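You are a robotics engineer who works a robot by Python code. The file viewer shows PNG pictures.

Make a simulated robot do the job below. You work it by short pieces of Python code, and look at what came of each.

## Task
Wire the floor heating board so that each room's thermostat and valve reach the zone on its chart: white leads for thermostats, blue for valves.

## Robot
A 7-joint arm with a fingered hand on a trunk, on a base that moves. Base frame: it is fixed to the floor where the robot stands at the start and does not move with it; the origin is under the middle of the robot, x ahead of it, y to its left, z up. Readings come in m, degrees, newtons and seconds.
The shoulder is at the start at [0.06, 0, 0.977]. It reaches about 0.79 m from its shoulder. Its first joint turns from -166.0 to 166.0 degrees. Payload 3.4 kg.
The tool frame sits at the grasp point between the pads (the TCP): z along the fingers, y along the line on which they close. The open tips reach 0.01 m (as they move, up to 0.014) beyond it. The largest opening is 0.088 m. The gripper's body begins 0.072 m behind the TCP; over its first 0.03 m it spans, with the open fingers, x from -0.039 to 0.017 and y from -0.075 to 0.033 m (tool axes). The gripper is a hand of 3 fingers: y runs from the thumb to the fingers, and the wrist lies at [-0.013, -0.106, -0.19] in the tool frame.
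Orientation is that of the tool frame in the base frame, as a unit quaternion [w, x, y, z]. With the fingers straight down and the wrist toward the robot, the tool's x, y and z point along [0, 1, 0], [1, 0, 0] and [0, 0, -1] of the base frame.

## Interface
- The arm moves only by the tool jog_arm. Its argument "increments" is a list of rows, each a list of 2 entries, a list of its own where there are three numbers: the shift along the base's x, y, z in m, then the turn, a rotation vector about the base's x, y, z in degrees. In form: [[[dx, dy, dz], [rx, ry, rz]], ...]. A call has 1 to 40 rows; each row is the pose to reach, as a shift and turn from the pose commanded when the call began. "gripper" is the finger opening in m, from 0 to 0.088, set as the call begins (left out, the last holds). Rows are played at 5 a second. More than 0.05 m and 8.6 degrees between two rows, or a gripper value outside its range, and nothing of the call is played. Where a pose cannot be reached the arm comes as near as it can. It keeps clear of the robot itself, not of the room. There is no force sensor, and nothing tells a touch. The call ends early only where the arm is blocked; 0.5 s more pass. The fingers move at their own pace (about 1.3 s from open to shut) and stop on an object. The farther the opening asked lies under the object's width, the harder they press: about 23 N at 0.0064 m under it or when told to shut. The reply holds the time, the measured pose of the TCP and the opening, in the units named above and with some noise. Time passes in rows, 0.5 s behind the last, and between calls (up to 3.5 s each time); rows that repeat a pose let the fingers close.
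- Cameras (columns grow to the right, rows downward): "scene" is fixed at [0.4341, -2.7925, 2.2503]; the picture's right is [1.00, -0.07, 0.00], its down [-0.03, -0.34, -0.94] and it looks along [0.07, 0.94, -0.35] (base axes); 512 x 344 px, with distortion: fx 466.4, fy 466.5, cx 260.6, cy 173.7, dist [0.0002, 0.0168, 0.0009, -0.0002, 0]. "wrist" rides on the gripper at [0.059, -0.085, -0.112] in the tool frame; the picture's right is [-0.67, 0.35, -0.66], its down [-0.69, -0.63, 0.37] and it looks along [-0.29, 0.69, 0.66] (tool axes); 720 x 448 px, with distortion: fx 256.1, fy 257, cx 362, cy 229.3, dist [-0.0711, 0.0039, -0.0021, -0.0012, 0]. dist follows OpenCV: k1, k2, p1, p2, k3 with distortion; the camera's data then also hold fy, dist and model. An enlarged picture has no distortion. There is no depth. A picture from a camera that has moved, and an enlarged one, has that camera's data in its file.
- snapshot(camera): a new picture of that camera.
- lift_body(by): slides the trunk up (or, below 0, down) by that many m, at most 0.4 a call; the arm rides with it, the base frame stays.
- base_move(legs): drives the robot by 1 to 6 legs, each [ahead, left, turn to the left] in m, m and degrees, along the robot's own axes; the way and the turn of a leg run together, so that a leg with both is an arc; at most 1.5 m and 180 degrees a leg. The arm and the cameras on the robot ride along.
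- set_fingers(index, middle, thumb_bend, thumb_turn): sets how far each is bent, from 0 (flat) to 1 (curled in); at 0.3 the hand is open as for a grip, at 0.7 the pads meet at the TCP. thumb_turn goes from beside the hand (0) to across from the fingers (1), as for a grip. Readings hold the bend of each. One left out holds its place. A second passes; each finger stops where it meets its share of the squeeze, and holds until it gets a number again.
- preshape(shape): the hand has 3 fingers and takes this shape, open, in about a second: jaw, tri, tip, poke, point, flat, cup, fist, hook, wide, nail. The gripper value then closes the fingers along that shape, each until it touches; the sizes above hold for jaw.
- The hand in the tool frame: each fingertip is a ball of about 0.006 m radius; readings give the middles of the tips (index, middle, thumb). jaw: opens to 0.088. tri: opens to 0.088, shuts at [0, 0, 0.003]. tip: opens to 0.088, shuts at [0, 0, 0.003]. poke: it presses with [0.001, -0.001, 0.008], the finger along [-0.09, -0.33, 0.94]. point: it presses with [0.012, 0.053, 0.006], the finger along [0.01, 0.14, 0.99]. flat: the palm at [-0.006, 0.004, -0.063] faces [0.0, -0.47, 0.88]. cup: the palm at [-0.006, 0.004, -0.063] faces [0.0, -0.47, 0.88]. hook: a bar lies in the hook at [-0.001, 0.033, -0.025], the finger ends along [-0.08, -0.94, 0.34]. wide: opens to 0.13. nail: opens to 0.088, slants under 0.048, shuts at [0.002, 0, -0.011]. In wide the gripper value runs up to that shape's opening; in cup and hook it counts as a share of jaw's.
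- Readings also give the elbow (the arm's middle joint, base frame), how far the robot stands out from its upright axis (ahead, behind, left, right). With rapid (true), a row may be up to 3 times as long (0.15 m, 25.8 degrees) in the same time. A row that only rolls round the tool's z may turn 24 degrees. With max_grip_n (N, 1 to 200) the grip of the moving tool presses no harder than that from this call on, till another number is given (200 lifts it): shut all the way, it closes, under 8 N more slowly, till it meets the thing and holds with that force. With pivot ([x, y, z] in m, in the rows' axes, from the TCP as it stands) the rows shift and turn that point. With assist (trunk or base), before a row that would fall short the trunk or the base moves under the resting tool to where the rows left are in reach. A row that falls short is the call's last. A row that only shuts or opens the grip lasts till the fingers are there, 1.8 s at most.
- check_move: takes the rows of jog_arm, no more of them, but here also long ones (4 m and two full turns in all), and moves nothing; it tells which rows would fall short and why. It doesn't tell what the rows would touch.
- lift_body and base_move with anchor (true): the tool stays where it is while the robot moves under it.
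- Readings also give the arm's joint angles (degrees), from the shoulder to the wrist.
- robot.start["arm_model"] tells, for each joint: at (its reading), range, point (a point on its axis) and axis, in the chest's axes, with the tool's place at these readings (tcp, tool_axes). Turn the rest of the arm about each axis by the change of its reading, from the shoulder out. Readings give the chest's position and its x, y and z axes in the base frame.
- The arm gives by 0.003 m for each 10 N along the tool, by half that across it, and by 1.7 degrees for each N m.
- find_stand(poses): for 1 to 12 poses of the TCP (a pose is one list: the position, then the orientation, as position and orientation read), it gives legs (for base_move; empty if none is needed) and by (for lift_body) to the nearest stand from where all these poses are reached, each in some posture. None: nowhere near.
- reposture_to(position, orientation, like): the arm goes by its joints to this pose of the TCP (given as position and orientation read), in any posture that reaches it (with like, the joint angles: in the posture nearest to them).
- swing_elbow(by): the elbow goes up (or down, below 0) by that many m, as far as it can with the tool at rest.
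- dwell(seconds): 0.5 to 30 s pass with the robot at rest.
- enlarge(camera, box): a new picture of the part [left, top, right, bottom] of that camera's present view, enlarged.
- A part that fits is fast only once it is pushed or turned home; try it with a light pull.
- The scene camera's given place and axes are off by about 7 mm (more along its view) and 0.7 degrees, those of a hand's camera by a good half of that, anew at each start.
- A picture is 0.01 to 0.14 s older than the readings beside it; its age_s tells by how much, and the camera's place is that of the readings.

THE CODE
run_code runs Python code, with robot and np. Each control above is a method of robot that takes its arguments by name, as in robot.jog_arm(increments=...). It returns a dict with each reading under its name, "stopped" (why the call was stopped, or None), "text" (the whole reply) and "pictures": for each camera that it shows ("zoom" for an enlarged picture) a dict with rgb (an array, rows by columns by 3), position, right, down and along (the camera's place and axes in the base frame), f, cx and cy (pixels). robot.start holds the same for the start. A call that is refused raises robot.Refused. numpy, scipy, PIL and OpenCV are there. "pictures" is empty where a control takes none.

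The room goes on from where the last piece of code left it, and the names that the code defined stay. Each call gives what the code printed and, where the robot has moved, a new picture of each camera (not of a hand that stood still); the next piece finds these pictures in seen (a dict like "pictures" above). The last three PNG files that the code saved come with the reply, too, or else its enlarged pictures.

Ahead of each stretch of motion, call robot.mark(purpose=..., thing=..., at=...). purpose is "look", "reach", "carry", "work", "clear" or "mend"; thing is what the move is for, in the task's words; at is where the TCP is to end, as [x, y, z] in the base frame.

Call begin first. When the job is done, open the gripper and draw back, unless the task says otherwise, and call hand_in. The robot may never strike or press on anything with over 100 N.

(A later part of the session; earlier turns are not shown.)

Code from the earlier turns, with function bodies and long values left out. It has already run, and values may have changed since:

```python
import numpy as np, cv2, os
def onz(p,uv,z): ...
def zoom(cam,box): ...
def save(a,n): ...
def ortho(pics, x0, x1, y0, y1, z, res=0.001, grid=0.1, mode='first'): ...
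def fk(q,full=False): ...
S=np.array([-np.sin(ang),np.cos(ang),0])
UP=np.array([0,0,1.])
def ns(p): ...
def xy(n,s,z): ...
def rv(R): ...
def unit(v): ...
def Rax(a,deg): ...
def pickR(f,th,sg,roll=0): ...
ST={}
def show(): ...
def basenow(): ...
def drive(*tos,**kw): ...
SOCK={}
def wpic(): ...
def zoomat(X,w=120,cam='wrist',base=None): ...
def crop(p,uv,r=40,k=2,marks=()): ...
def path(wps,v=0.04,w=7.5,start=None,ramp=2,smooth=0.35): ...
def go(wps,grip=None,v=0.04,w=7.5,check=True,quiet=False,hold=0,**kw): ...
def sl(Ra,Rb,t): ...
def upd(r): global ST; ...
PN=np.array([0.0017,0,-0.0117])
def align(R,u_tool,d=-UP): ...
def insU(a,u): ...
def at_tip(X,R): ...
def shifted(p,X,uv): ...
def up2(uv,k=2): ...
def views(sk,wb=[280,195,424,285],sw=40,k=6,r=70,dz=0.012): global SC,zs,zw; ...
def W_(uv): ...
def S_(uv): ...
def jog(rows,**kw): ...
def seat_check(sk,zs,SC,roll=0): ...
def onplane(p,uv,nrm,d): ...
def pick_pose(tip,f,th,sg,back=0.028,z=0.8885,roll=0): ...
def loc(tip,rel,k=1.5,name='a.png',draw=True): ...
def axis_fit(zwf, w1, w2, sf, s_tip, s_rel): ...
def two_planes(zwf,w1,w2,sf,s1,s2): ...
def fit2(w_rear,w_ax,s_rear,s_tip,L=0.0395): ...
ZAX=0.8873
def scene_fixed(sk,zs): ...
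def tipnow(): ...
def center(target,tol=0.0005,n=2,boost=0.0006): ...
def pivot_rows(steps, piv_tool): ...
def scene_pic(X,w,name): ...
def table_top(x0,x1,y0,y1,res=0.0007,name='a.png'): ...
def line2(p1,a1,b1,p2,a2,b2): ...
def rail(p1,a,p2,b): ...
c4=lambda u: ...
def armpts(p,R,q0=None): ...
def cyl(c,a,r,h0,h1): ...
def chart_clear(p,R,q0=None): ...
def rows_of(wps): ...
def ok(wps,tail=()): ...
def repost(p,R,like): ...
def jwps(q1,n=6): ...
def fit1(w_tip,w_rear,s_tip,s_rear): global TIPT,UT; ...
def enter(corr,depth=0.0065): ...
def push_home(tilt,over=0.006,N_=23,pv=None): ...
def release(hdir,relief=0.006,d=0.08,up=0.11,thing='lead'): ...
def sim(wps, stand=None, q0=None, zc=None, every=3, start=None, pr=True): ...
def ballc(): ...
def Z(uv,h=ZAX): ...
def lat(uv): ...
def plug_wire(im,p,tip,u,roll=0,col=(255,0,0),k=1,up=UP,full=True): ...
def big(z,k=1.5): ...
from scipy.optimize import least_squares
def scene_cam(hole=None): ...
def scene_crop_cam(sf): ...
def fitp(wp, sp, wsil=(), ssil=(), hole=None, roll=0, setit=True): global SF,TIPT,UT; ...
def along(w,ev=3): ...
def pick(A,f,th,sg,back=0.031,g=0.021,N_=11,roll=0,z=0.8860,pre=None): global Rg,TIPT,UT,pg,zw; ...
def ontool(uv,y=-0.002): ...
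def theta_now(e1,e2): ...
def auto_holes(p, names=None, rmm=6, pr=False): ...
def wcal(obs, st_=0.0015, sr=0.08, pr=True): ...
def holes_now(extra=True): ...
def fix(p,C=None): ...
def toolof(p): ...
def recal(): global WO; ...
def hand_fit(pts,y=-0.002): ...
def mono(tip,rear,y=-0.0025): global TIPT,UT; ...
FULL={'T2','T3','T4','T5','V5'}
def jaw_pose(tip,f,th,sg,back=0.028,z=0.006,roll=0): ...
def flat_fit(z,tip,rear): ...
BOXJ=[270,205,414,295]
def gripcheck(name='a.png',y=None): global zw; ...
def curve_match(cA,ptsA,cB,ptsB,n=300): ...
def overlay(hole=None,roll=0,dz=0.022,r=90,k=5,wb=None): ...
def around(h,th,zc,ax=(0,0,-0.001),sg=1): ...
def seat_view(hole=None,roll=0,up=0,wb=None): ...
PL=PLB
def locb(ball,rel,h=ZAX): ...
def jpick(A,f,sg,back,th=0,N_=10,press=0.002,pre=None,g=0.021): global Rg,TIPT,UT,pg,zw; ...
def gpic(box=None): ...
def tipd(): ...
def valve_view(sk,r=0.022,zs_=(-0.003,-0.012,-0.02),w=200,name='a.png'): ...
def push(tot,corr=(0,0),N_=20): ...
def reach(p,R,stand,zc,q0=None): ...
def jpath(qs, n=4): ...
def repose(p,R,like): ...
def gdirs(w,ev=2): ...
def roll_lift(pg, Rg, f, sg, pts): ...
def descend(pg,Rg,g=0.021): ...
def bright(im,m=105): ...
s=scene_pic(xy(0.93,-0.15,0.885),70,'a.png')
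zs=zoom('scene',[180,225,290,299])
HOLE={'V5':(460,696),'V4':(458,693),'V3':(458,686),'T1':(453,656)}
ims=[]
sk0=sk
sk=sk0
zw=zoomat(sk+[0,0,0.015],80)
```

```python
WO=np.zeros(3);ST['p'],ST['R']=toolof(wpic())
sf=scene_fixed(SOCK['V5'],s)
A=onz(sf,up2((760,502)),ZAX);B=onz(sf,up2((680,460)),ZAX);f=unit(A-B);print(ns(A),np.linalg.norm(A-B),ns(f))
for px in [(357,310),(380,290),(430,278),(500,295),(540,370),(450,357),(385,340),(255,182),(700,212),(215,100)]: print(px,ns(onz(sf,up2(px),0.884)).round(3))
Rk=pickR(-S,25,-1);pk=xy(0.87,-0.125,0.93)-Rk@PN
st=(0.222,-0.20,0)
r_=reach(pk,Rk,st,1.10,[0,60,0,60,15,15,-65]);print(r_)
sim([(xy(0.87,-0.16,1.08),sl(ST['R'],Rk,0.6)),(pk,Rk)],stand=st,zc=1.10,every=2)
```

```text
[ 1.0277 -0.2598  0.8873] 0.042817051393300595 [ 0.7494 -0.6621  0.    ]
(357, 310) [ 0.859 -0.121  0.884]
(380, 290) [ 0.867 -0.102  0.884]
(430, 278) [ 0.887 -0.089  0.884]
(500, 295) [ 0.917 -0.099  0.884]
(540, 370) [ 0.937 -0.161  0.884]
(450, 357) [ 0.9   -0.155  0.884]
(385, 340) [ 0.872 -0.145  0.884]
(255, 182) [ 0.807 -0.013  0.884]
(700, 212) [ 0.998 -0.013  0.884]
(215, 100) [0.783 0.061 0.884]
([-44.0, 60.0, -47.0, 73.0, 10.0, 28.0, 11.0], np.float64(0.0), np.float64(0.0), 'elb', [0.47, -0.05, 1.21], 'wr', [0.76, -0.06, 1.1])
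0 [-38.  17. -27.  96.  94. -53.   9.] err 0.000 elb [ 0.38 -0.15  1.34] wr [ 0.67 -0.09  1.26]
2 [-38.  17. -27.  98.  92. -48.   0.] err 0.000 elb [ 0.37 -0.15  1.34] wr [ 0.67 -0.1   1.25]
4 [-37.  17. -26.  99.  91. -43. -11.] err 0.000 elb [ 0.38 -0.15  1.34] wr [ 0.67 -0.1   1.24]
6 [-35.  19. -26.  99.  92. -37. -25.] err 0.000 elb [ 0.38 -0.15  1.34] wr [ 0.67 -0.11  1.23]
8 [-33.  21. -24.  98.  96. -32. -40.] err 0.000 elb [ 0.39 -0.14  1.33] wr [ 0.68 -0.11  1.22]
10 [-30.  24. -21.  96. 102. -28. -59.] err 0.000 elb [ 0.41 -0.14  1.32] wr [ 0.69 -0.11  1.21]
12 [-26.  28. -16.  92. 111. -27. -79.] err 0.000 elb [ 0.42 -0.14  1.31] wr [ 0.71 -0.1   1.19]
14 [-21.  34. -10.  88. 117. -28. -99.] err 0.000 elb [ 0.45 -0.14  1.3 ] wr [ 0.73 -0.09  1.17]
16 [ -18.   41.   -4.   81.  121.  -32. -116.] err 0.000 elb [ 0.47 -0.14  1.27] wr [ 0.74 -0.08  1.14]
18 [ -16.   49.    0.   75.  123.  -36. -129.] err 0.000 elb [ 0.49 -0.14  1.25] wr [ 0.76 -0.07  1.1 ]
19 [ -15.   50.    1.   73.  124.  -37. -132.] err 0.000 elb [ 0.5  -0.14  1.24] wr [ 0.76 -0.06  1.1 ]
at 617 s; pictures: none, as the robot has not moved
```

```python
sk=SOCK['V2']
pk=xy(0.861,-0.121,0.925)-Rk@PN
robot.mark(purpose='reach',thing='blue lead for valve 2 (LOUNGE): its loop, to draw it within reach',at=(pk-[0,0,0.037]).tolist())
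upd(robot.lift_body(by=0.17));drive((0.05,-0.27,0),(0.21,-0.21,0))
r_=reach(pk,Rk,basenow(),ST['chest position'][2],[-15,50,0,73,-56,37,48]);print(r_)
for p_,R_ in jpath([r_[0]],6): print(ns(p_).round(2),'cam',ns(p_+R_@[0.058,-0.101,-0.124]).round(2))
```

```text
t 623.2 stop None tcp ns [ 0.8352 -0.2405  1.2279] gap 0.0238 q [-40.6, 17.6, -30.1, 95.4, 95.8, -53.3, 10.6] elbow [ 0.37 -0.16  1.33] base [ 0.212 -0.214] -0.2
  tips [[0.0018, 0.0178, -0.0111], [-0.0074, -0.0028, -0.0406], [0.0018, -0.0178, -0.0109]] bend [0.71, 0.93, 0.5, 1.0] out [0.623, 0.259, 0.275, 0.278]
([-18.0, 52.0, 1.0, 71.0, -55.0, 39.0, 48.0], np.float64(0.0), np.float64(0.0), 'elb', [0.49, -0.15, 1.23], 'wr', [0.76, -0.06, 1.09])
[ 0.89 -0.14  1.23] cam [ 0.76 -0.06  1.29]
[ 0.91 -0.05  1.18] cam [ 0.76 -0.01  1.24]
[0.9  0.   1.09] cam [0.76 0.02 1.18]
[0.88 0.   1.  ] cam [0.75 0.03 1.11]
[ 0.86 -0.05  0.93] cam [0.75 0.01 1.05]
[ 0.86 -0.12  0.91] cam [ 0.76 -0.02  1.  ]
at 623 s; pictures: scene, wrist
```

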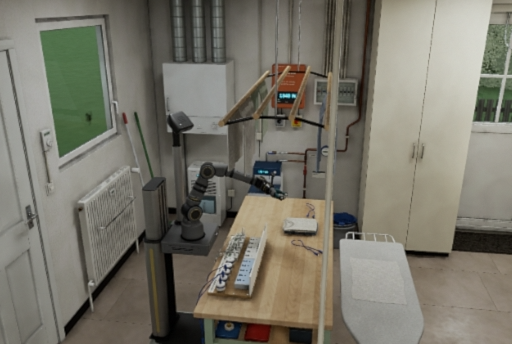

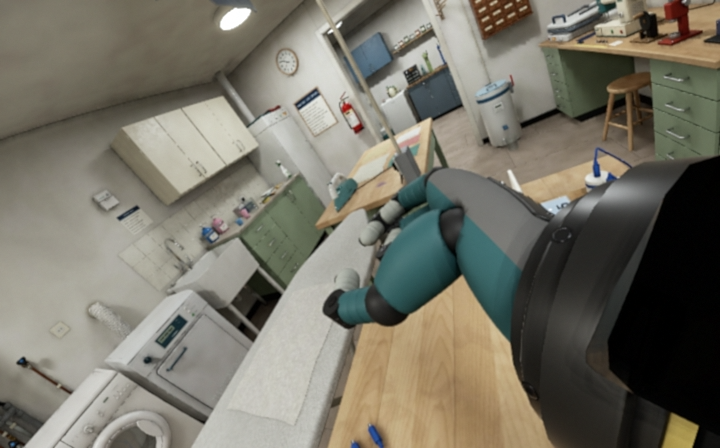

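```python
pk=xy(0.861,-0.121,0.94)-Rk@PN
r_=reach(pk,Rk,basenow(),ST['chest position'][2],[-18,52,1,71,-55,39,48]);repose(pk,Rk,r_[0])
w=fix(ST['w']);zw=zoomat(xy(0.9,-0.14,0.884),240);save(bright(big(zw)),'a.png')
tl=[fix(zw),w];save(ortho(tl,0.74,1.0,-0.5,-0.2,0.884,0.0004,0.05),'b.png')
```

```text
t 626.4 stop None tcp ns [ 0.8614 -0.1267  0.9289] gap 0.0237 q [-17.9, 49.8, 0.0, 70.4, -52.2, 39.8, 45.0] elbow [ 0.48 -0.15  1.24] base [ 0.212 -0.214] -0.2
  tips [[0.0018, 0.0178, -0.0111], [-0.0074, -0.0028, -0.0406], [0.0018, -0.0178, -0.0109]] bend [0.71, 0.93, 0.5, 1.0] out [0.7, 0.259, 0.275, 0.278]
at 626 s; pictures: scene, wrist, a.png, b.png
```

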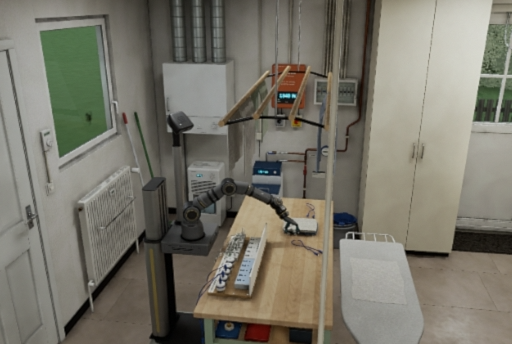

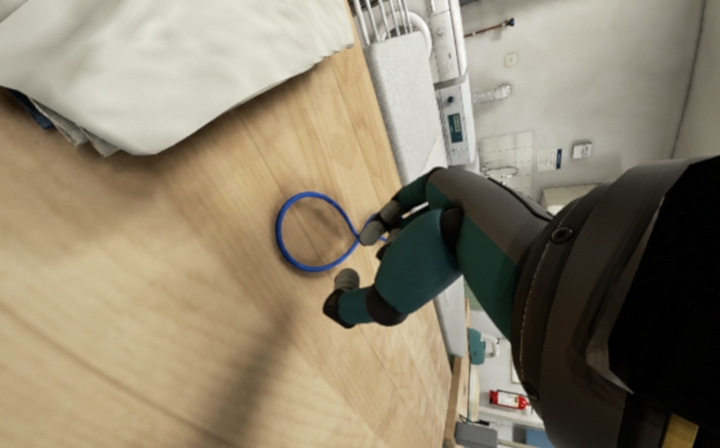

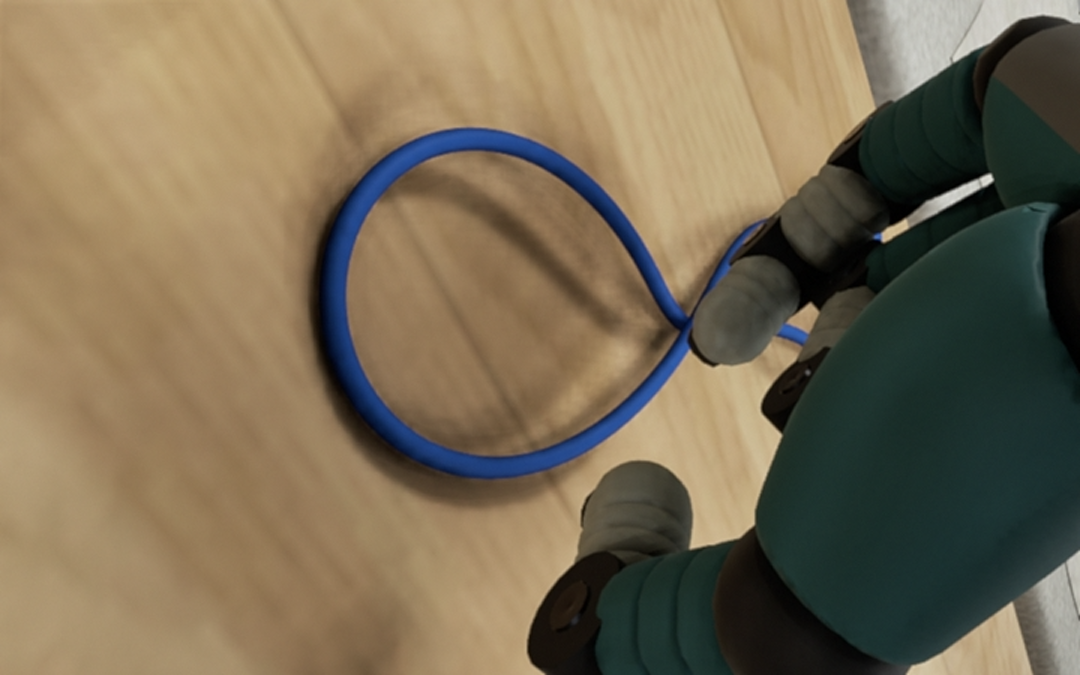

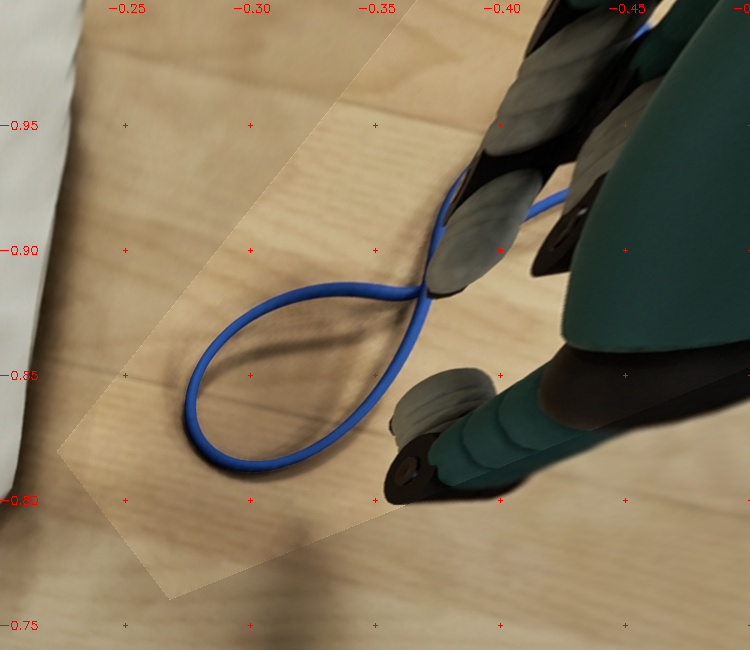

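```python
P=lambda n,s,z,R: (xy(n,s,z)-R@PN,R)
robot.mark(purpose='work',thing='blue lead: draw it within reach',at=P(0.752,-0.068,0.888,Rk)[0].tolist())
r1=path([P(0.858,-0.121,0.900,Rk)],v=0.02);p0=ST['p'].copy()
pts=[(0.858,-0.121,0.893),(0.858,-0.121,0.8885),(0.853,-0.119,0.8882)]+[(0.853-0.101*t,-0.119+0.051*t,0.8882) for t in (0.1,0.25,0.42,0.6,0.77,0.91,1.0)]+[(0.757,-0.07,0.897),(0.762,-0.072,0.915)]
rows=r1+[[(P(*p_,Rk)[0]-p0).tolist(),np.degrees(rv(Rk@ST['R'].T)).tolist()] for p_ in pts]
t=robot.check_move(increments=rows)['text'];assert t.startswith('every'),t
upd(robot.jog_arm(increments=rows,gripper=0.021));show()
s=scene_pic(xy(0.86,-0.12,0.885),70,'a.png')
```

```text
t 631.0 stop None tcp ns [ 0.7615 -0.0798  0.9066] gap 0.0208 q [-35.4, 38.0, -9.4, 96.9, -60.5, 35.3, 68.4] elbow [ 0.43 -0.11  1.28] base [ 0.212 -0.214] -0.2
  tips [[0.0023, 0.0178, -0.0094], [-0.0071, -0.003, -0.0398], [0.0014, -0.0168, -0.0116]] bend [0.71, 0.93, 0.5, 1.0] out [0.6, 0.259, 0.275, 0.278]
at 631 s; pictures: scene, wrist, a.png
```

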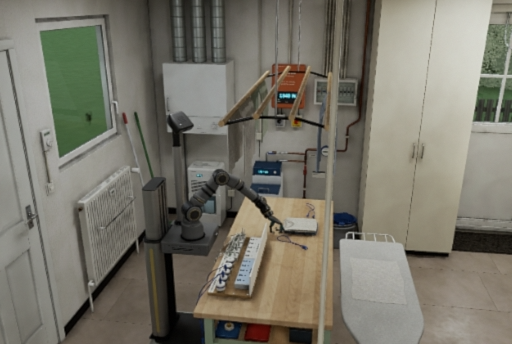

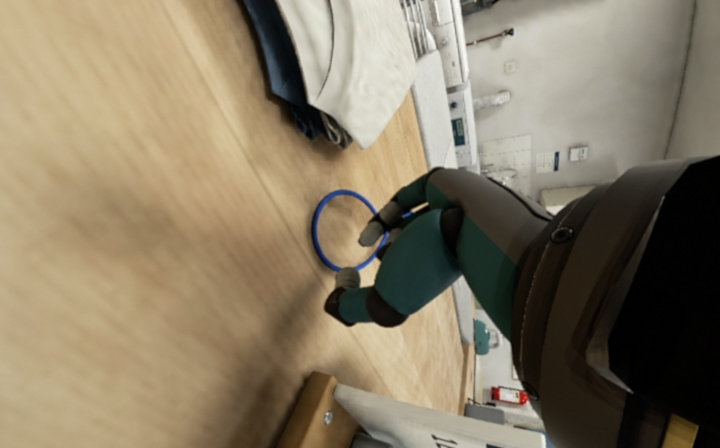

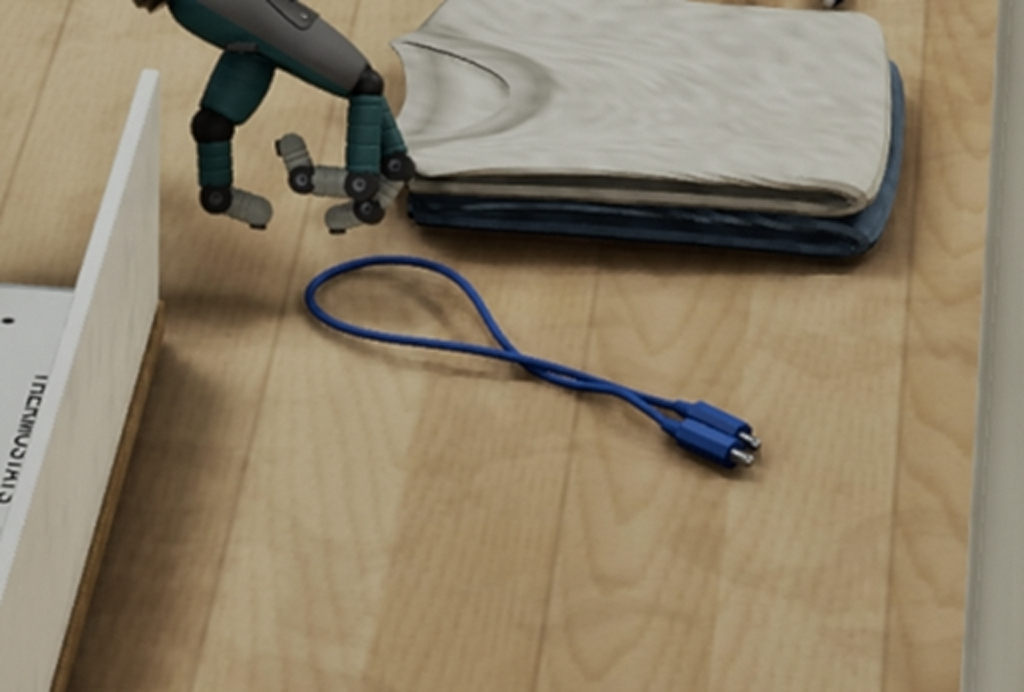

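```python
sf=scene_fixed(SOCK['V5'],s)
A=onz(sf,up2((753,459)),ZAX);B=onz(sf,up2((666,426)),ZAX);f=unit(A-B);print(ns(A),np.linalg.norm(A-B),ns(f))
A2=onz(sf,up2((761,443)),ZAX);B2=onz(sf,up2((678,406)),ZAX);f2=unit(A2-B2);print(ns(A2),np.linalg.norm(A2-B2),ns(f2))
pg,Rg=pick_pose(A,f,20,-1,0.028,0.886);y_=Rg[:,1]
ph=pg-y_*0.012+[0,0,0.04]
w_=[(ST['p']+xy(0.06,-0.03,0.03),sl(ST['R'],Rg,0.25)),(ph+xy(-0.02,0.01,0.015),sl(ST['R'],Rg,0.85)),(ph,Rg)]
sim(w_);along(w_);print(ok(w_))
```

```text
[ 0.9595 -0.2007  0.8873] 0.042139486357243225 [ 0.8549 -0.5187  0.    ]
[ 0.9621 -0.1873  0.8873] 0.043161975108952214 [ 0.8045 -0.5939  0.    ]
0 [-33.  38.  -9.  96. -60.  33.  65.] err 0.000 elb [ 0.43 -0.12  1.28] wr [ 0.66 -0.02  1.09]
3 [-10.  40.   5.  87. -51.  20.  26.] err 0.000 elb [ 0.46 -0.18  1.27] wr [ 0.72 -0.11  1.12]
6 [ 24.  58.  43.  68. -40.  26. -31.] err 0.000 elb [ 0.5  -0.29  1.21] wr [ 0.79 -0.21  1.11]
9 [ 22.  79.  60.  37. -36.  45. -67.] err 0.000 elb [ 0.52 -0.29  1.13] wr [ 0.83 -0.26  1.1 ]
0 [ 0.772 -0.084  0.913] q [-33.  38.  -9.  96. -60.  33.  65.] err 0.0 clear mm {'drum': 111, 'link7': 49, 'fore': 131, 'cam': 135}
3 [ 0.844 -0.127  0.936] q [ -9.  39.   6.  87. -52.  20.  26.] err 0.0 clear mm {'drum': 64, 'link7': 51, 'fore': 102, 'cam': 51}
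6 [ 0.9   -0.179  0.933] q [ 24.  59.  44.  67. -42.  27. -31.] err 0.0 clear mm {'drum': 88, 'link7': 92, 'fore': 92, 'cam': 34}
9 [ 0.934 -0.199  0.916] q [ 22.  79.  61.  36. -37.  46. -67.] err 0.0 clear mm {'drum': 113, 'link7': 120, 'fore': 72, 'cam': 69}
9 [ 0.934 -0.199  0.916] q [ 22.  79.  60.  36. -36.  46. -67.] err 0.0 clear mm {'drum': 113, 'link7': 120, 'fore': 72, 'cam': 69}
(True, 'every row is in reach')
at 631 s; pictures: scene, wrist
```

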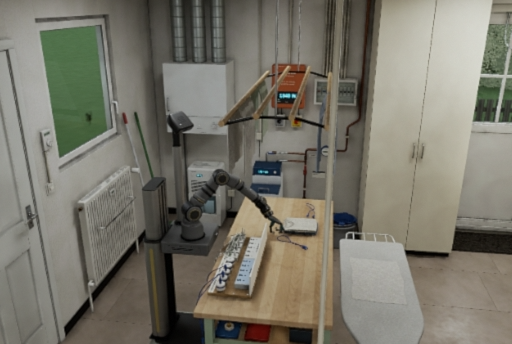

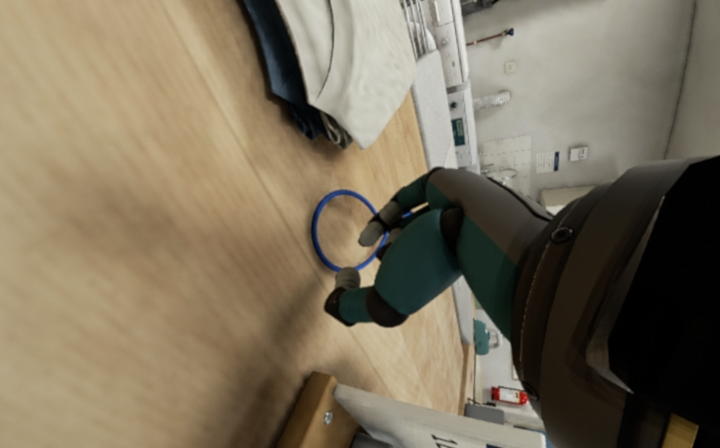

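```python
robot.mark(purpose='reach',thing='blue lead plug for valve 2 (LOUNGE)',at=pg.tolist())
go(w_)
zw=zoomat(A-f*0.02,144);im=bright(big(zw));save(im,'b.png');save(plug_wire(plug_wire(im.copy(),fix(zw),A,f,0,k=1.5),fix(zw),A2,f2,0,k=1.5,col=(0,255,0)),'a.png')
s=scene_pic(A-f*0.02,40,'c.png')
```

```text
t 633.5 stop None tcp ns [ 0.9347 -0.2013  0.9144] gap 0.0209 q [21.9, 78.6, 58.8, 37.0, -35.0, 45.2, -67.3] elbow [ 0.52 -0.29  1.13] base [ 0.212 -0.214] -0.2
  tips [[0.0023, 0.0178, -0.0094], [-0.0071, -0.003, -0.0398], [0.0014, -0.0168, -0.0116]] bend [0.71, 0.93, 0.5, 1.0] out [0.749, 0.259, 0.275, 0.278]
  err mm [ 0.6 -1.9 -1.2] deg [-0.33  0.02 -0.08] rows 10
at 634 s; pictures: scene, wrist, b.png, a.png, c.png
```

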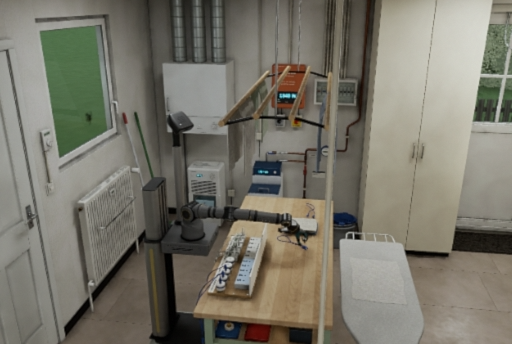

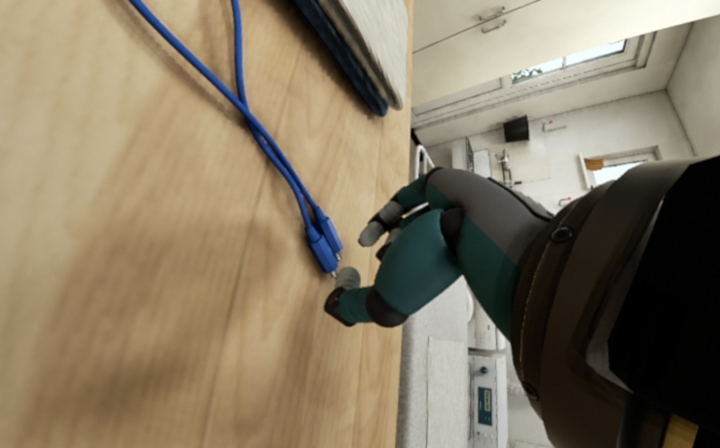

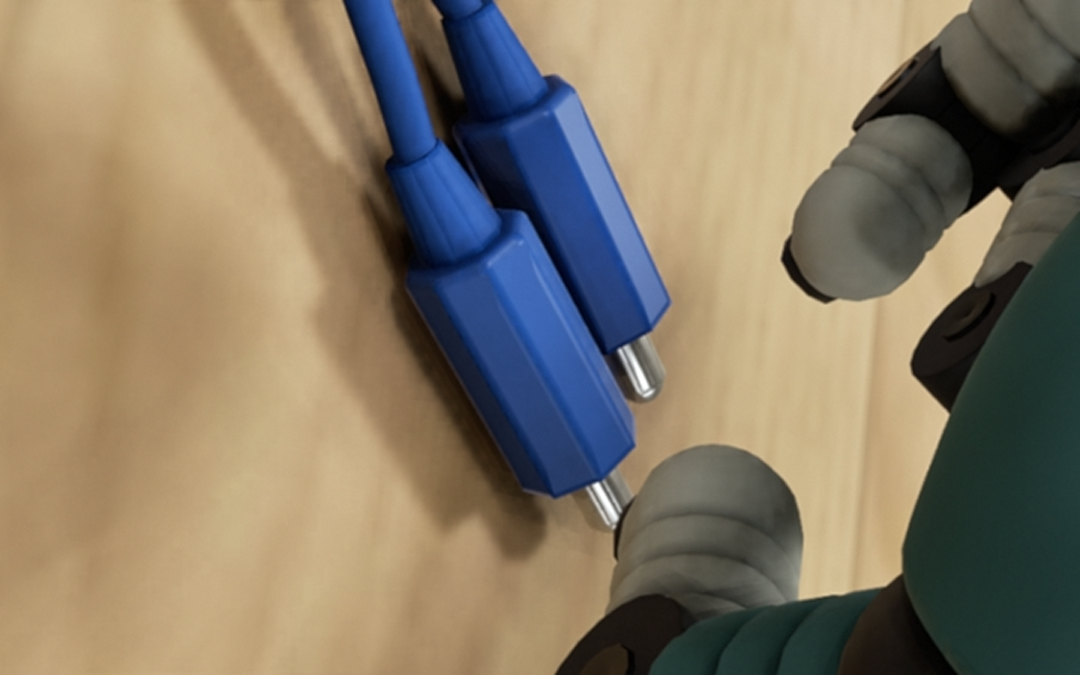

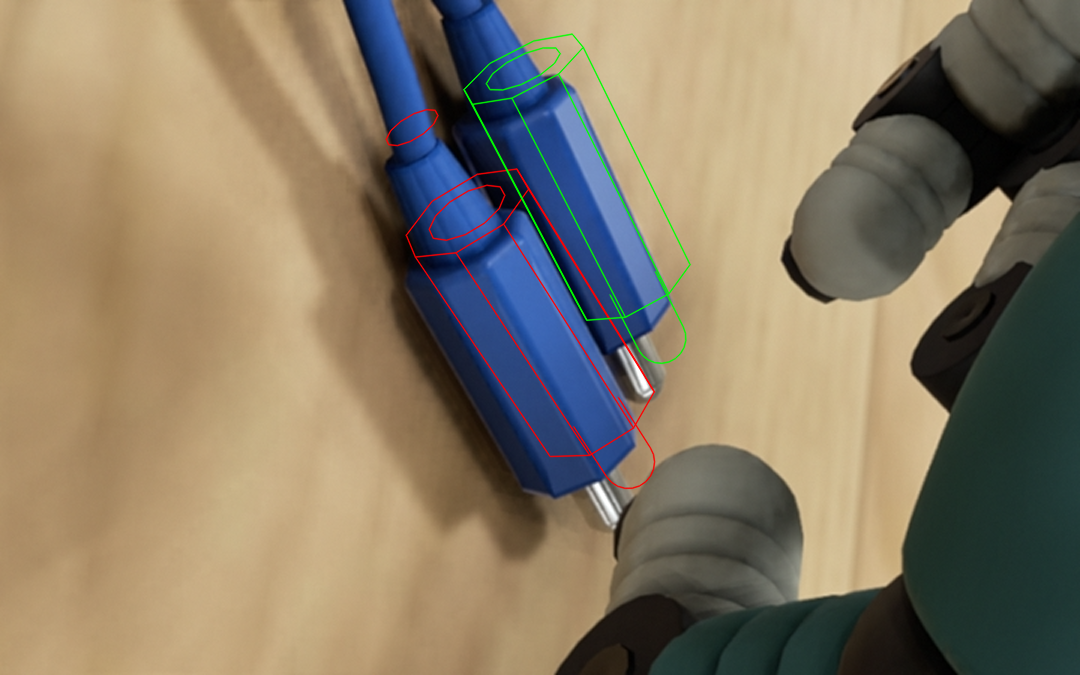

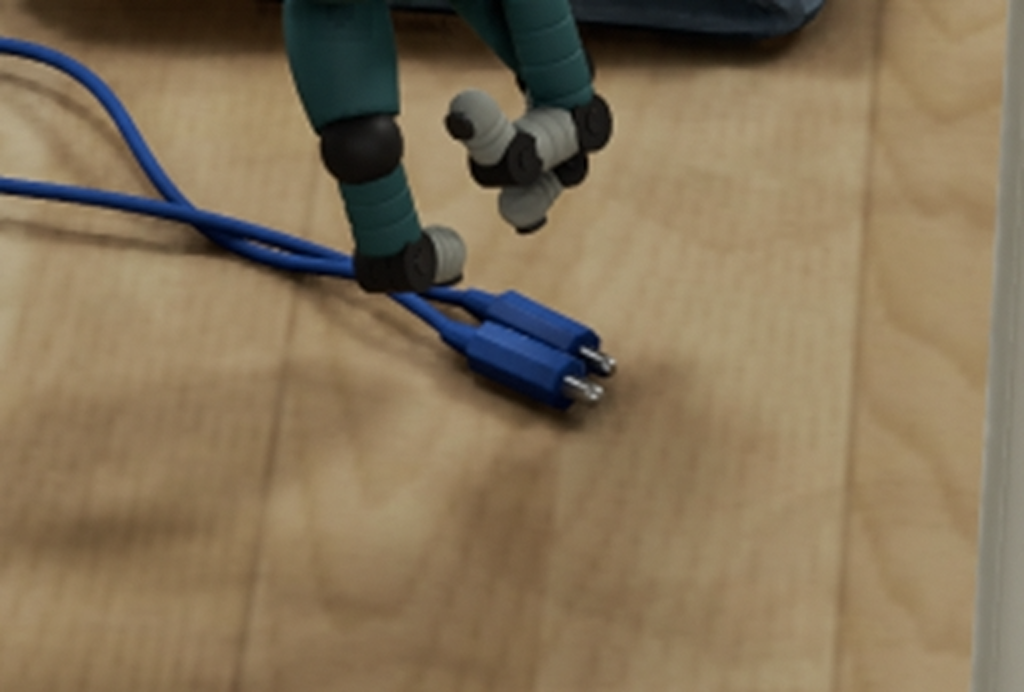

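```python
A,f=locb((606,504),(414,152));A2,f2=locb((636,378),(468,8))
Rg=pickR(f,18,-1);y_=Rg[:,1];print('far plug: along',(A2-A)@f,'side',(A2-A)@y_,'rear side',(A2-f2*0.046-A)@y_)
IT=np.array([-0.0003,0.0486,0.0026])
def Q(a,y,h): X=A-f*a*1e-3+y_*y*1e-3;X[2]=0.881+h*1e-3;return X-Rg@IT
pts=[(46,6,32),(47,6,22),(47,5.5,13),(47,4,8.2),(46,-3,7.8),(44,-8,7.8),(33,-10,7.8),(23,-14,7.8),(20,-24,7.8),(20,-33,7.8),(20,-36,7.8),(20,-32,12),(20,-30,30)]
for p_ in (pts[0],pts[5],pts[-3]): chart_clear(Q(*p_),Rg)
r1=path([(Q(44,6,42),Rg)],v=0.012,ramp=1);p0=ST['p'].copy()
rows=r1+[[(Q(*p_)-p0).tolist(),np.degrees(rv(Rg@ST['R'].T)).tolist()] for p_ in pts];print(len(r1),len(rows))
t=robot.check_move(increments=rows)['text'];print(t)
```

```text
tip [ 0.9567 -0.2057  0.8873] len 44.4 f [ 0.8002 -0.5997  0.    ]
tip [ 0.9588 -0.1925  0.8873] len 44.8 f [ 0.7592 -0.6509  0.    ]
far plug: along -0.006208963608351785 side 0.011809997786805113 rear side 0.014823725287622215
q [ 33.  67.  55.  63. -36.  34. -53.] err 0.0 clear mm {'drum': 87, 'link7': 87, 'fore': 78, 'cam': 29}
q [ 36.  69.  55.  66. -36.  31. -55.] err 0.0 clear mm {'drum': 66, 'link7': 67, 'fore': 55, 'cam': 22}
q [ 39.  72.  57.  62. -35.  35. -61.] err 0.0 clear mm {'drum': 63, 'link7': 70, 'fore': 54, 'cam': 24}
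5 18
every row is in reach
fingertips at the last pose, as now bent (base frame): [[0.828, -0.421, 0.923], [0.813, -0.434, 0.954], [0.802, -0.443, 0.924]]
at 634 s; pictures: scene, wrist
```

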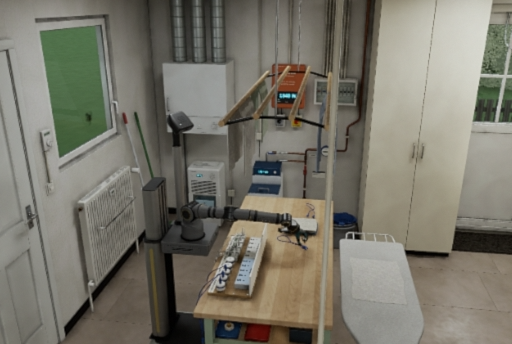

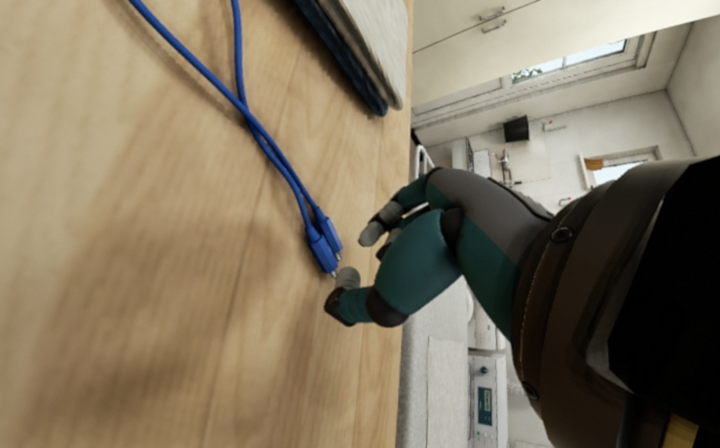

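```python
robot.mark(purpose='work',thing='blue lead: part its two plugs',at=Q(20,-36,7.8).tolist())
upd(robot.jog_arm(increments=rows,gripper=0.08));show()
zw=zoomat(A-f*0.02-y_*0.025,200);save(bright(big(zw)),'a.png')
s=scene_pic(A-f*0.03-y_*0.02,45,'c.png')
```

```text
t 638.2 stop None tcp ns [ 0.8914 -0.2541  0.916 ] gap 0.0775 q [38.4, 69.9, 58.5, 60.9, -35.4, 37.4, -59.5] elbow [ 0.49 -0.35  1.16] base [ 0.212 -0.214] -0.2
  tips [[-0.0001, 0.0461, 0.0039], [-0.0071, -0.003, -0.0398], [0.0002, -0.0472, 0.0022]] bend [0.34, 0.93, 0.33, 0.98] out [0.718, 0.259, 0.275, 0.278]
at 638 s; pictures: scene, wrist, a.png, c.png
```

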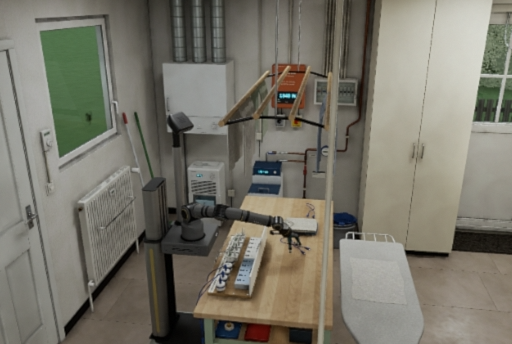

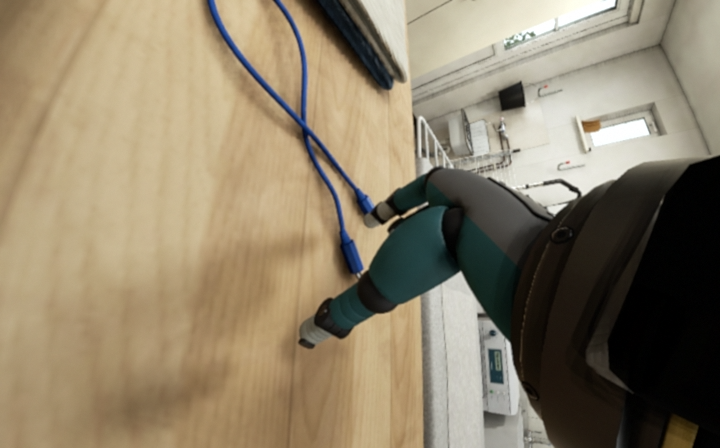

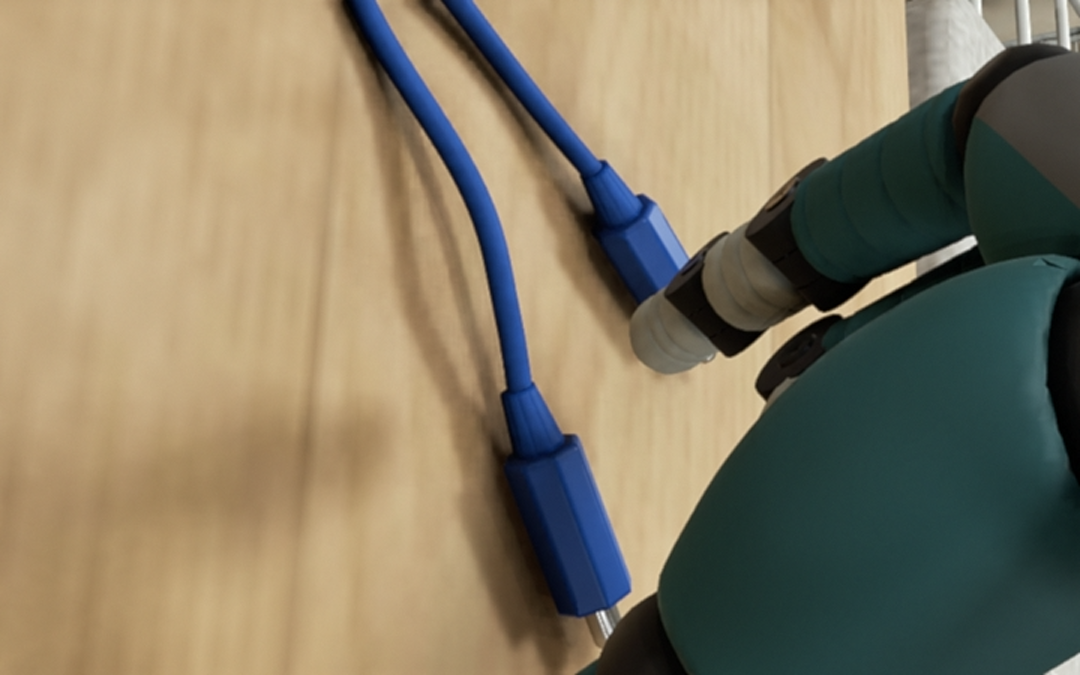

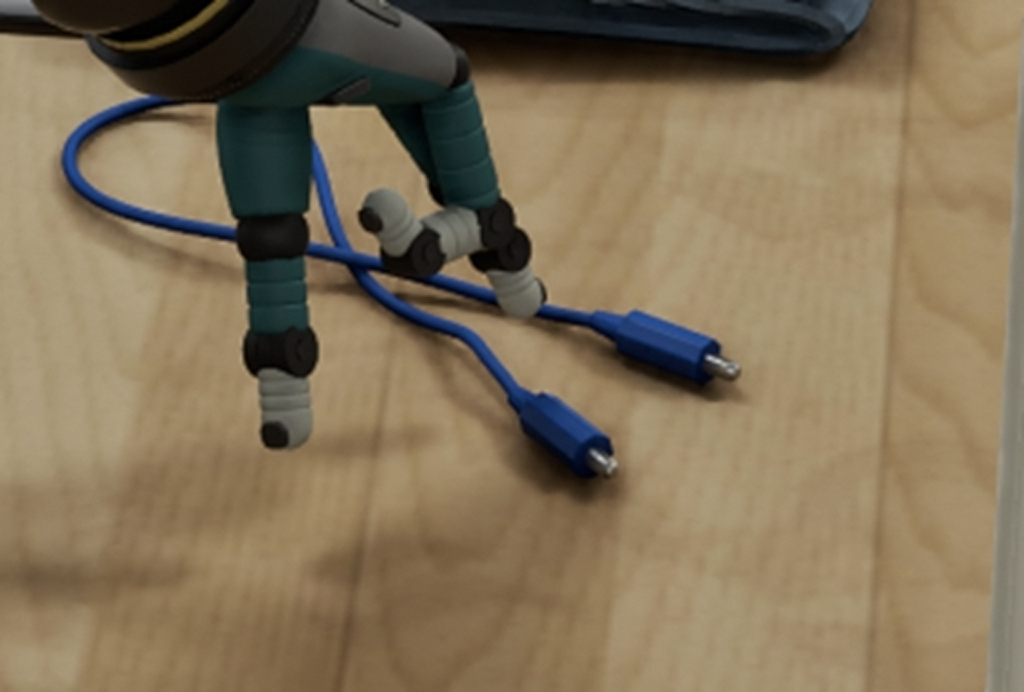

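```python
A,f=locb((610,636),(517,392));save(plug_wire(bright(big(zw)),fix(zw),A,f,0,k=1.5),'a.png')
A2,f2=locb((690,345),(594,172));pg,Rg=pick_pose(A,f,20,-1,0.028,0.8853);y_=Rg[:,1];print('side',(A2-f2*0.022-A)@y_,ns(pg))
chart_clear(pg,Rg);qp=sim([(pg+[0,0,0.012],Rg),(pg,Rg)],pr=False);print(qp.round())
def lift_plan(pg,Rg,f,pts):
    y_=unit(Rg[:,1]*[1,1,0]);out=[]
    for dy,df,dz,r,pd in pts:
        d=ns(y_*dy+f*df);out+=roll_lift(pg,Rg,f,-1,[(d[0],d[1],dz,r,pd)])
    return out
wl=lift_plan(pg,Rg,f,[(0,0,0.012,3,0),(0.035,-0.005,0.075,33,0),(0.065,-0.015,0.17,62,0),(0.075,-0.04,0.28,82,8),(0.07,-0.09,0.42,88,25),(0.06,-0.14,0.56,88,45)])
for p_,R_ in wl: print(ns(p_).round(3),'wrist',ns(p_+R_@[-0.013,-0.106,-0.19]).round(3),'g',(R_.T@-UP).round(2))
ql=sim(wl,q0=qp,every=2)
```

```text
tip [ 0.9466 -0.2594  0.8873] len 45.3 f [ 0.6084 -0.7936  0.    ]
tip [ 0.9717 -0.2041  0.8873] len 41.4 f [ 0.8205 -0.5716  0.    ]
side 0.04687479262976433 [ 0.933  -0.2416  0.8749]
q [ 23.  73.  43.  49. -40.  29. -37.] err 0.0 clear mm {'drum': 78, 'link7': 93, 'fore': 49, 'cam': 64}
[ 23.  73.  43.  50. -41.  28. -36.]
[ 0.933 -0.241  0.887] wrist [ 0.81  -0.27   1.064] g [ 0.34 -0.05  0.94]
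[ 0.962 -0.213  0.952] wrist [ 0.78  -0.286  1.047] g [ 0.29 -0.54  0.79]
[ 0.983 -0.185  1.05 ] wrist [ 0.783 -0.271  1.043] g [ 0.16 -0.88  0.44]
[ 0.976 -0.158  1.163] wrist [ 0.782 -0.227  1.092] g [-0.08 -0.98  0.18]
[ 0.942 -0.121  1.303] wrist [ 0.739 -0.163  1.235] g [-0.39 -0.91  0.17]
[ 0.903 -0.086  1.441] wrist [ 0.689 -0.114  1.408] g [-0.66 -0.71  0.27]
0 [ 25.  71.  44.  53. -40.  26. -36.] err 0.000 elb [ 0.51 -0.3   1.15] wr [ 0.81 -0.27  1.06]
2 [ 33.  70.  50.  63. -39.  13. -38.] err 0.000 elb [ 0.5  -0.33  1.16] wr [ 0.79 -0.28  1.06]
4 [ 39.  76.  62.  67. -40.   2. -44.] err 0.000 elb [ 0.49 -0.36  1.14] wr [ 0.78 -0.29  1.05]
6 [ 44.  90.  81.  68. -48.  -2. -52.] err 0.000 elb [ 0.48 -0.37  1.09] wr [ 0.78 -0.28  1.04]
8 [ 41. 110. 109.  66. -64.   1. -62.] err 0.000 elb [ 0.48 -0.35  1.01] wr [ 0.78 -0.27  1.04]
10 [ 33. 118. 128.  69. -66.   0. -68.] err 0.003 elb [ 0.49 -0.32  0.99] wr [ 0.78 -0.25  1.07]
12 [ 31. 112. 125.  71. -57. -12. -64.] err 0.000 elb [ 0.5  -0.32  1.01] wr [ 0.78 -0.22  1.11]
14 [ 34.  96. 115.  76. -25. -27. -72.] err 0.000 elb [ 0.51 -0.34  1.08] wr [ 0.75 -0.18  1.19]
16 [ 32.  84. 116.  76.  -3. -38. -77.] err 0.000 elb [ 0.51 -0.32  1.13] wr [ 0.73 -0.15  1.27]
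18 [ 25.  72. 120.  67.  18. -46. -84.] err 0.000 elb [ 0.5  -0.29  1.19] wr [ 0.7  -0.13  1.36]
20 [ 20.  66. 121.  58.  25. -49. -88.] err 0.000 elb [ 0.5  -0.27  1.21] wr [ 0.69 -0.11  1.41]
at 638 s; pictures: a.png
```

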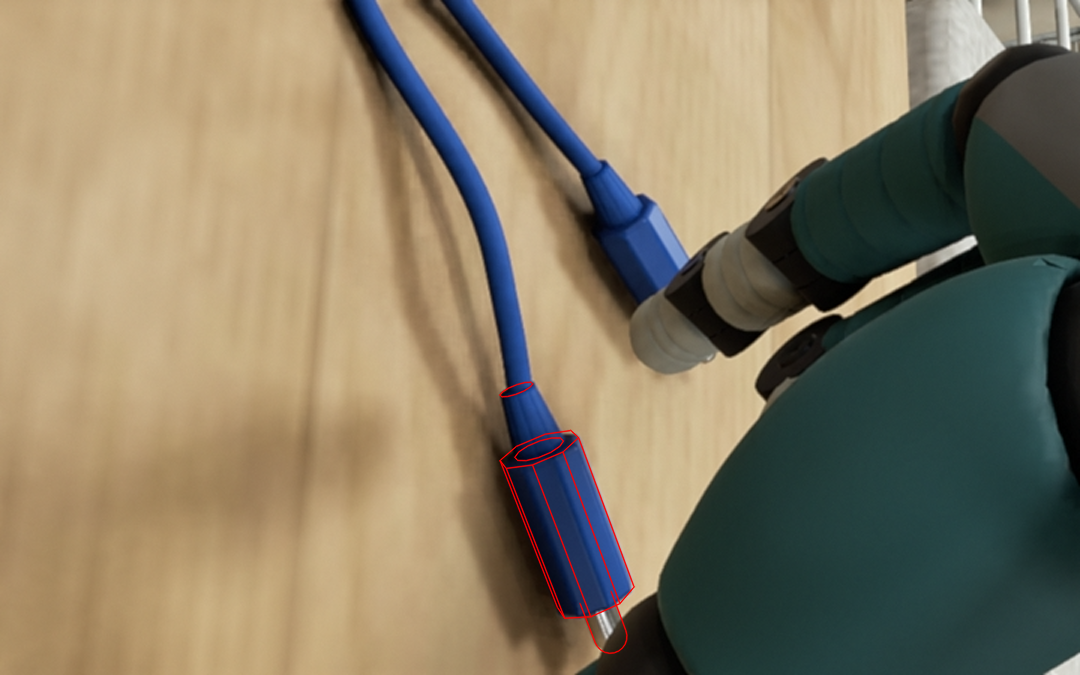

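```python
def elbow_up(p,R,seed,stand=None,zc=None,q3=0):
    stand=basenow() if stand is None else stand;zc=ST['chest position'][2] if zc is None else zc
    Rc=Rax(UP,stand[2]-12.2);pc=xy(stand[0],stand[1],zc)
    def res(q): pp,RR=fk(np.radians(q));return np.r_[(Rc@pp+pc-p)*1e3,rv(R@(Rc@RR).T)*300,(q[2]-q3)*0.05]
    r=least_squares(res,np.array(seed,float));return r.x
qp=elbow_up(pg,Rg,[5,65,0,50,10,20,-50]);qh=elbow_up(pg+[0,0,0.045],Rg,qp);print(qp.round(),qh.round())
def jfk(q):
    b=basenow();Rc=Rax(UP,b[2]-12.2);pc=xy(b[0],b[1],ST['chest position'][2]);pp,RR=fk(np.radians(q));return Rc@pp+pc,Rc@RR
def ginfo(p_,R_,u):
    g=R_.T@(-UP);out=unit(np.cross(u,[0,1,0]));out*=np.sign(out[2]);return 'al %.2f fi %.2f out %.2f'%(g@u,g[1],g@out)
u0=Rg.T@f
QS=[qp+d for d in ([0,-3,0,6,0,-17,5],[-2,-6,0,12,5,-40,13],[-5,-12,0,18,15,-62,18],[-12,-25,0,20,35,-75,15],[-22,-38,0,8,55,-80,5])]
for q_ in QS:
    p_,R_=jfk(q_);print(q_.round(),ns(p_).round(3),ginfo(p_,R_,u0),end=' ');chart_clear(p_,R_,q_)
```

```text
[  5.  66.   0.  50.  28.  27. -70.] [  5.  61.   0.  50.  24.  31. -66.]
[  5.  63.   0.  56.  28.  10. -65.] [ 0.958 -0.268  0.899] al -0.12 fi -0.16 out 0.98 q [  5.  64.  -0.  55.  27.  10. -65.] err 0.0 clear mm {'drum': 56, 'link7': 91, 'fore': 54, 'cam': 78}
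[  3.  60.   0.  62.  33. -13. -57.] [ 0.983 -0.282  0.947] al -0.15 fi -0.45 out 0.88 q [  3.  60.  -0.  61.  32. -13. -57.] err 0.0 clear mm {'drum': 45, 'link7': 91, 'fore': 49, 'cam': 103}
[ -0.  54.   0.  68.  43. -35. -52.] [ 0.982 -0.297  1.031] al -0.06 fi -0.72 out 0.69 q [  0.  54.  -0.  68.  42. -35. -52.] err 0.0 clear mm {'drum': 47, 'link7': 93, 'fore': 64, 'cam': 126}
[ -7.  41.   0.  70.  63. -48. -55.] [ 0.954 -0.269  1.172] al 0.20 fi -0.85 out 0.50 q [ -7.  41.  -0.  70.  62. -48. -55.] err 0.0 clear mm {'drum': 130, 'link7': 162, 'fore': 155, 'cam': 189}
[-17.  28.   0.  58.  83. -53. -65.] [ 0.901 -0.192  1.368] al 0.52 fi -0.81 out 0.27 q [-17.  28.   0.  58.  82. -53. -65.] err 0.0 clear mm {'drum': 308, 'link7': 323, 'fore': 316, 'cam': 359}
at 638 s; pictures: none, as the robot has not moved
```

```python
def opt_lift(qp,u0,targets,wz=1.04):
    P0,R0_=jfk(qp);P0=P0+R0_@PN;out=unit(np.cross(u0,[0,1,0]));out*=np.sign(out[2]);n=len(targets)
    def res(x):
        Qs=np.vstack([qp,x.reshape(n,7)]);o=[]
        for i,(h,ou,al,pos,wp_) in enumerate(targets):
            q=Qs[i+1];p_,R_=jfk(q);c=p_+R_@PN;g=R_.T@(-UP);wr=p_+R_@[-0.013,-0.106,-0.19]
            o+=[(c[2]-P0[2]-h)/0.003,(g@out-ou)/0.06,(g@u0-al)/0.10,max(wz-wr[2],0)/0.002,q[2]/2,max(g[1],0)/0.05]+list((ns(c)[:2]-pos)/wp_)+list((q-Qs[i])/np.array([15,15,15,15,10,40,12]))
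        return np.array(o)
    x0=np.array([qp+np.array([-3,-4,0,4,3,-22,3])*min(i+1,4) for i in range(n)]).ravel()
    return least_squares(res,x0).x.reshape(n,7)
c0=ns(pg)[:2]
TG=[(0.04,0.85,0,c0+[0.03,0],0.03),(0.09,0.62,0,c0+[0.05,0.01],0.03),(0.16,0.35,0.05,c0+[0.06,0.03],0.04),(0.26,0.1,0.15,c0+[0.05,0.05],0.04),(0.40,0,0.4,c0+[0.0,0.06],0.04),(0.565,0,0.65,(0.84,-0.2),0.03)]
QS=opt_lift(qp,u0,TG)
for q_ in QS:
    p_,R_=jfk(q_);print(ns(p_).round(3),ginfo(p_,R_,u0),end=' ');chart_clear(p_,R_,q_)
wl=[(pg+[0,0,0.012],Rg)]+[jfk(q_) for q_ in QS];ql=sim(wl,q0=qp,every=2)
```

```text
[ 0.987 -0.246  0.916] al -0.01 fi -0.41 out 0.91 q [  2.  65.  -0.  55.  39.  -5. -58.] err 0.0 clear mm {'drum': 50, 'link7': 100, 'fore': 41, 'cam': 107}
[ 1.006 -0.237  0.968] al 0.06 fi -0.66 out 0.75 q [ -3.  65.   0.  55.  46. -27. -51.] err 0.0 clear mm {'drum': 49, 'link7': 104, 'fore': 41, 'cam': 137}
[ 1.005 -0.219  1.041] al 0.11 fi -0.88 out 0.47 q [-10.  68.   0.  49.  51. -52. -48.] err 0.0 clear mm {'drum': 53, 'link7': 105, 'fore': 39, 'cam': 170}
[ 0.966 -0.203  1.143] al 0.17 fi -0.98 out 0.12 q [-16.  69.  -1.  43.  54. -75. -49.] err 0.0 clear mm {'drum': 77, 'link7': 114, 'fore': 72, 'cam': 199}
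[ 0.93  -0.192  1.283] al 0.39 fi -0.92 out 0.01 q [-19.  57.  -1.  38.  62. -77. -54.] err 0.0 clear mm {'drum': 184, 'link7': 212, 'fore': 185, 'cam': 282}
[ 0.848 -0.209  1.447] al 0.61 fi -0.79 out -0.04 q [-21.  39.  -0.  35.  73. -77. -63.] err 0.0 clear mm {'drum': 339, 'link7': 363, 'fore': 327, 'cam': 419}
0 [  5.  65.  -0.  51.  27.  27. -69.] err 0.000 elb [ 0.52 -0.24  1.17] wr [ 0.82 -0.26  1.07]
2 [  5.  61.   2.  59.  32.  13. -68.] err 0.000 elb [ 0.52 -0.24  1.19] wr [ 0.8  -0.26  1.06]
4 [  4.  64.   2.  56.  37.   0. -63.] err 0.000 elb [ 0.52 -0.23  1.17] wr [ 0.81 -0.24  1.05]
6 [  2.  65.   4.  56.  41. -14. -58.] err 0.000 elb [ 0.52 -0.22  1.17] wr [ 0.81 -0.22  1.04]
8 [ -1.  65.   5.  56.  45. -29. -54.] err 0.000 elb [ 0.52 -0.21  1.17] wr [ 0.81 -0.18  1.04]
10 [ -4.  66.   6.  55.  45. -45. -49.] err 0.000 elb [ 0.52 -0.19  1.16] wr [ 0.81 -0.15  1.04]
12 [ -9.  69.   6.  47.  48. -59. -49.] err 0.000 elb [ 0.53 -0.17  1.15] wr [ 0.81 -0.11  1.04]
14 [-13.  68.   5.  46.  49. -73. -49.] err 0.000 elb [ 0.52 -0.16  1.16] wr [ 0.81 -0.08  1.06]
16 [-15.  63.   6.  45.  52. -79. -51.] err 0.000 elb [ 0.51 -0.15  1.18] wr [ 0.8  -0.06  1.12]
18 [-16.  58.   8.  40.  55. -79. -54.] err 0.000 elb [ 0.5  -0.15  1.2 ] wr [ 0.79 -0.04  1.2 ]
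20 [-16.  50.  10.  39.  58. -79. -58.] err 0.000 elb [ 0.48 -0.15  1.23] wr [ 0.77 -0.04  1.28]
22 [-16.  42.  13.  38.  61. -79. -62.] err 0.000 elb [ 0.46 -0.15  1.26] wr [ 0.74 -0.04  1.35]
24 [-16.  39.  14.  36.  63. -79. -65.] err 0.000 elb [ 0.45 -0.16  1.27] wr [ 0.72 -0.04  1.39]
at 638 s; pictures: none, as the robot has not moved
```

```python
robot.mark(purpose='reach',thing='blue lead plug for valve 2 (LOUNGE)',at=pg.tolist())
repose(pg+[0,0,0.045],Rg,qh)
go([(pg+[0,0,0.022],Rg)],v=0.007,grip=0.021,quiet=True);show()
zw=zoomat(A-f*0.02,144);save(plug_wire(bright(big(zw)),fix(zw),A,f,0,k=1.5),'a.png')
```

```text
t 640.1 stop None tcp ns [ 0.9317 -0.2408  0.9192] gap 0.0766 q [6.6, 61.6, 3.2, 50.7, 20.0, 29.9, -64.4] elbow [ 0.52 -0.24  1.19] base [ 0.212 -0.214] -0.2
  tips [[-0.0006, 0.0451, 0.0036], [-0.0071, -0.003, -0.0398], [0.0002, -0.0472, 0.0022]] bend [0.34, 0.93, 0.33, 0.98] out [0.766, 0.259, 0.275, 0.278]
t 641.9 stop None tcp ns [ 0.9342 -0.2427  0.8988] gap 0.0223 q [7.4, 63.9, 4.7, 50.8, 20.2, 27.2, -66.4] elbow [ 0.52 -0.24  1.18] base [ 0.212 -0.214] -0.2
  tips [[0.0018, 0.0148, -0.0108], [-0.007, -0.0028, -0.0396], [0.0003, -0.0188, -0.0116]] bend [0.72, 0.93, 0.5, 1.0] out [0.757, 0.259, 0.275, 0.278]
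at 642 s; pictures: scene, wrist, a.png
```

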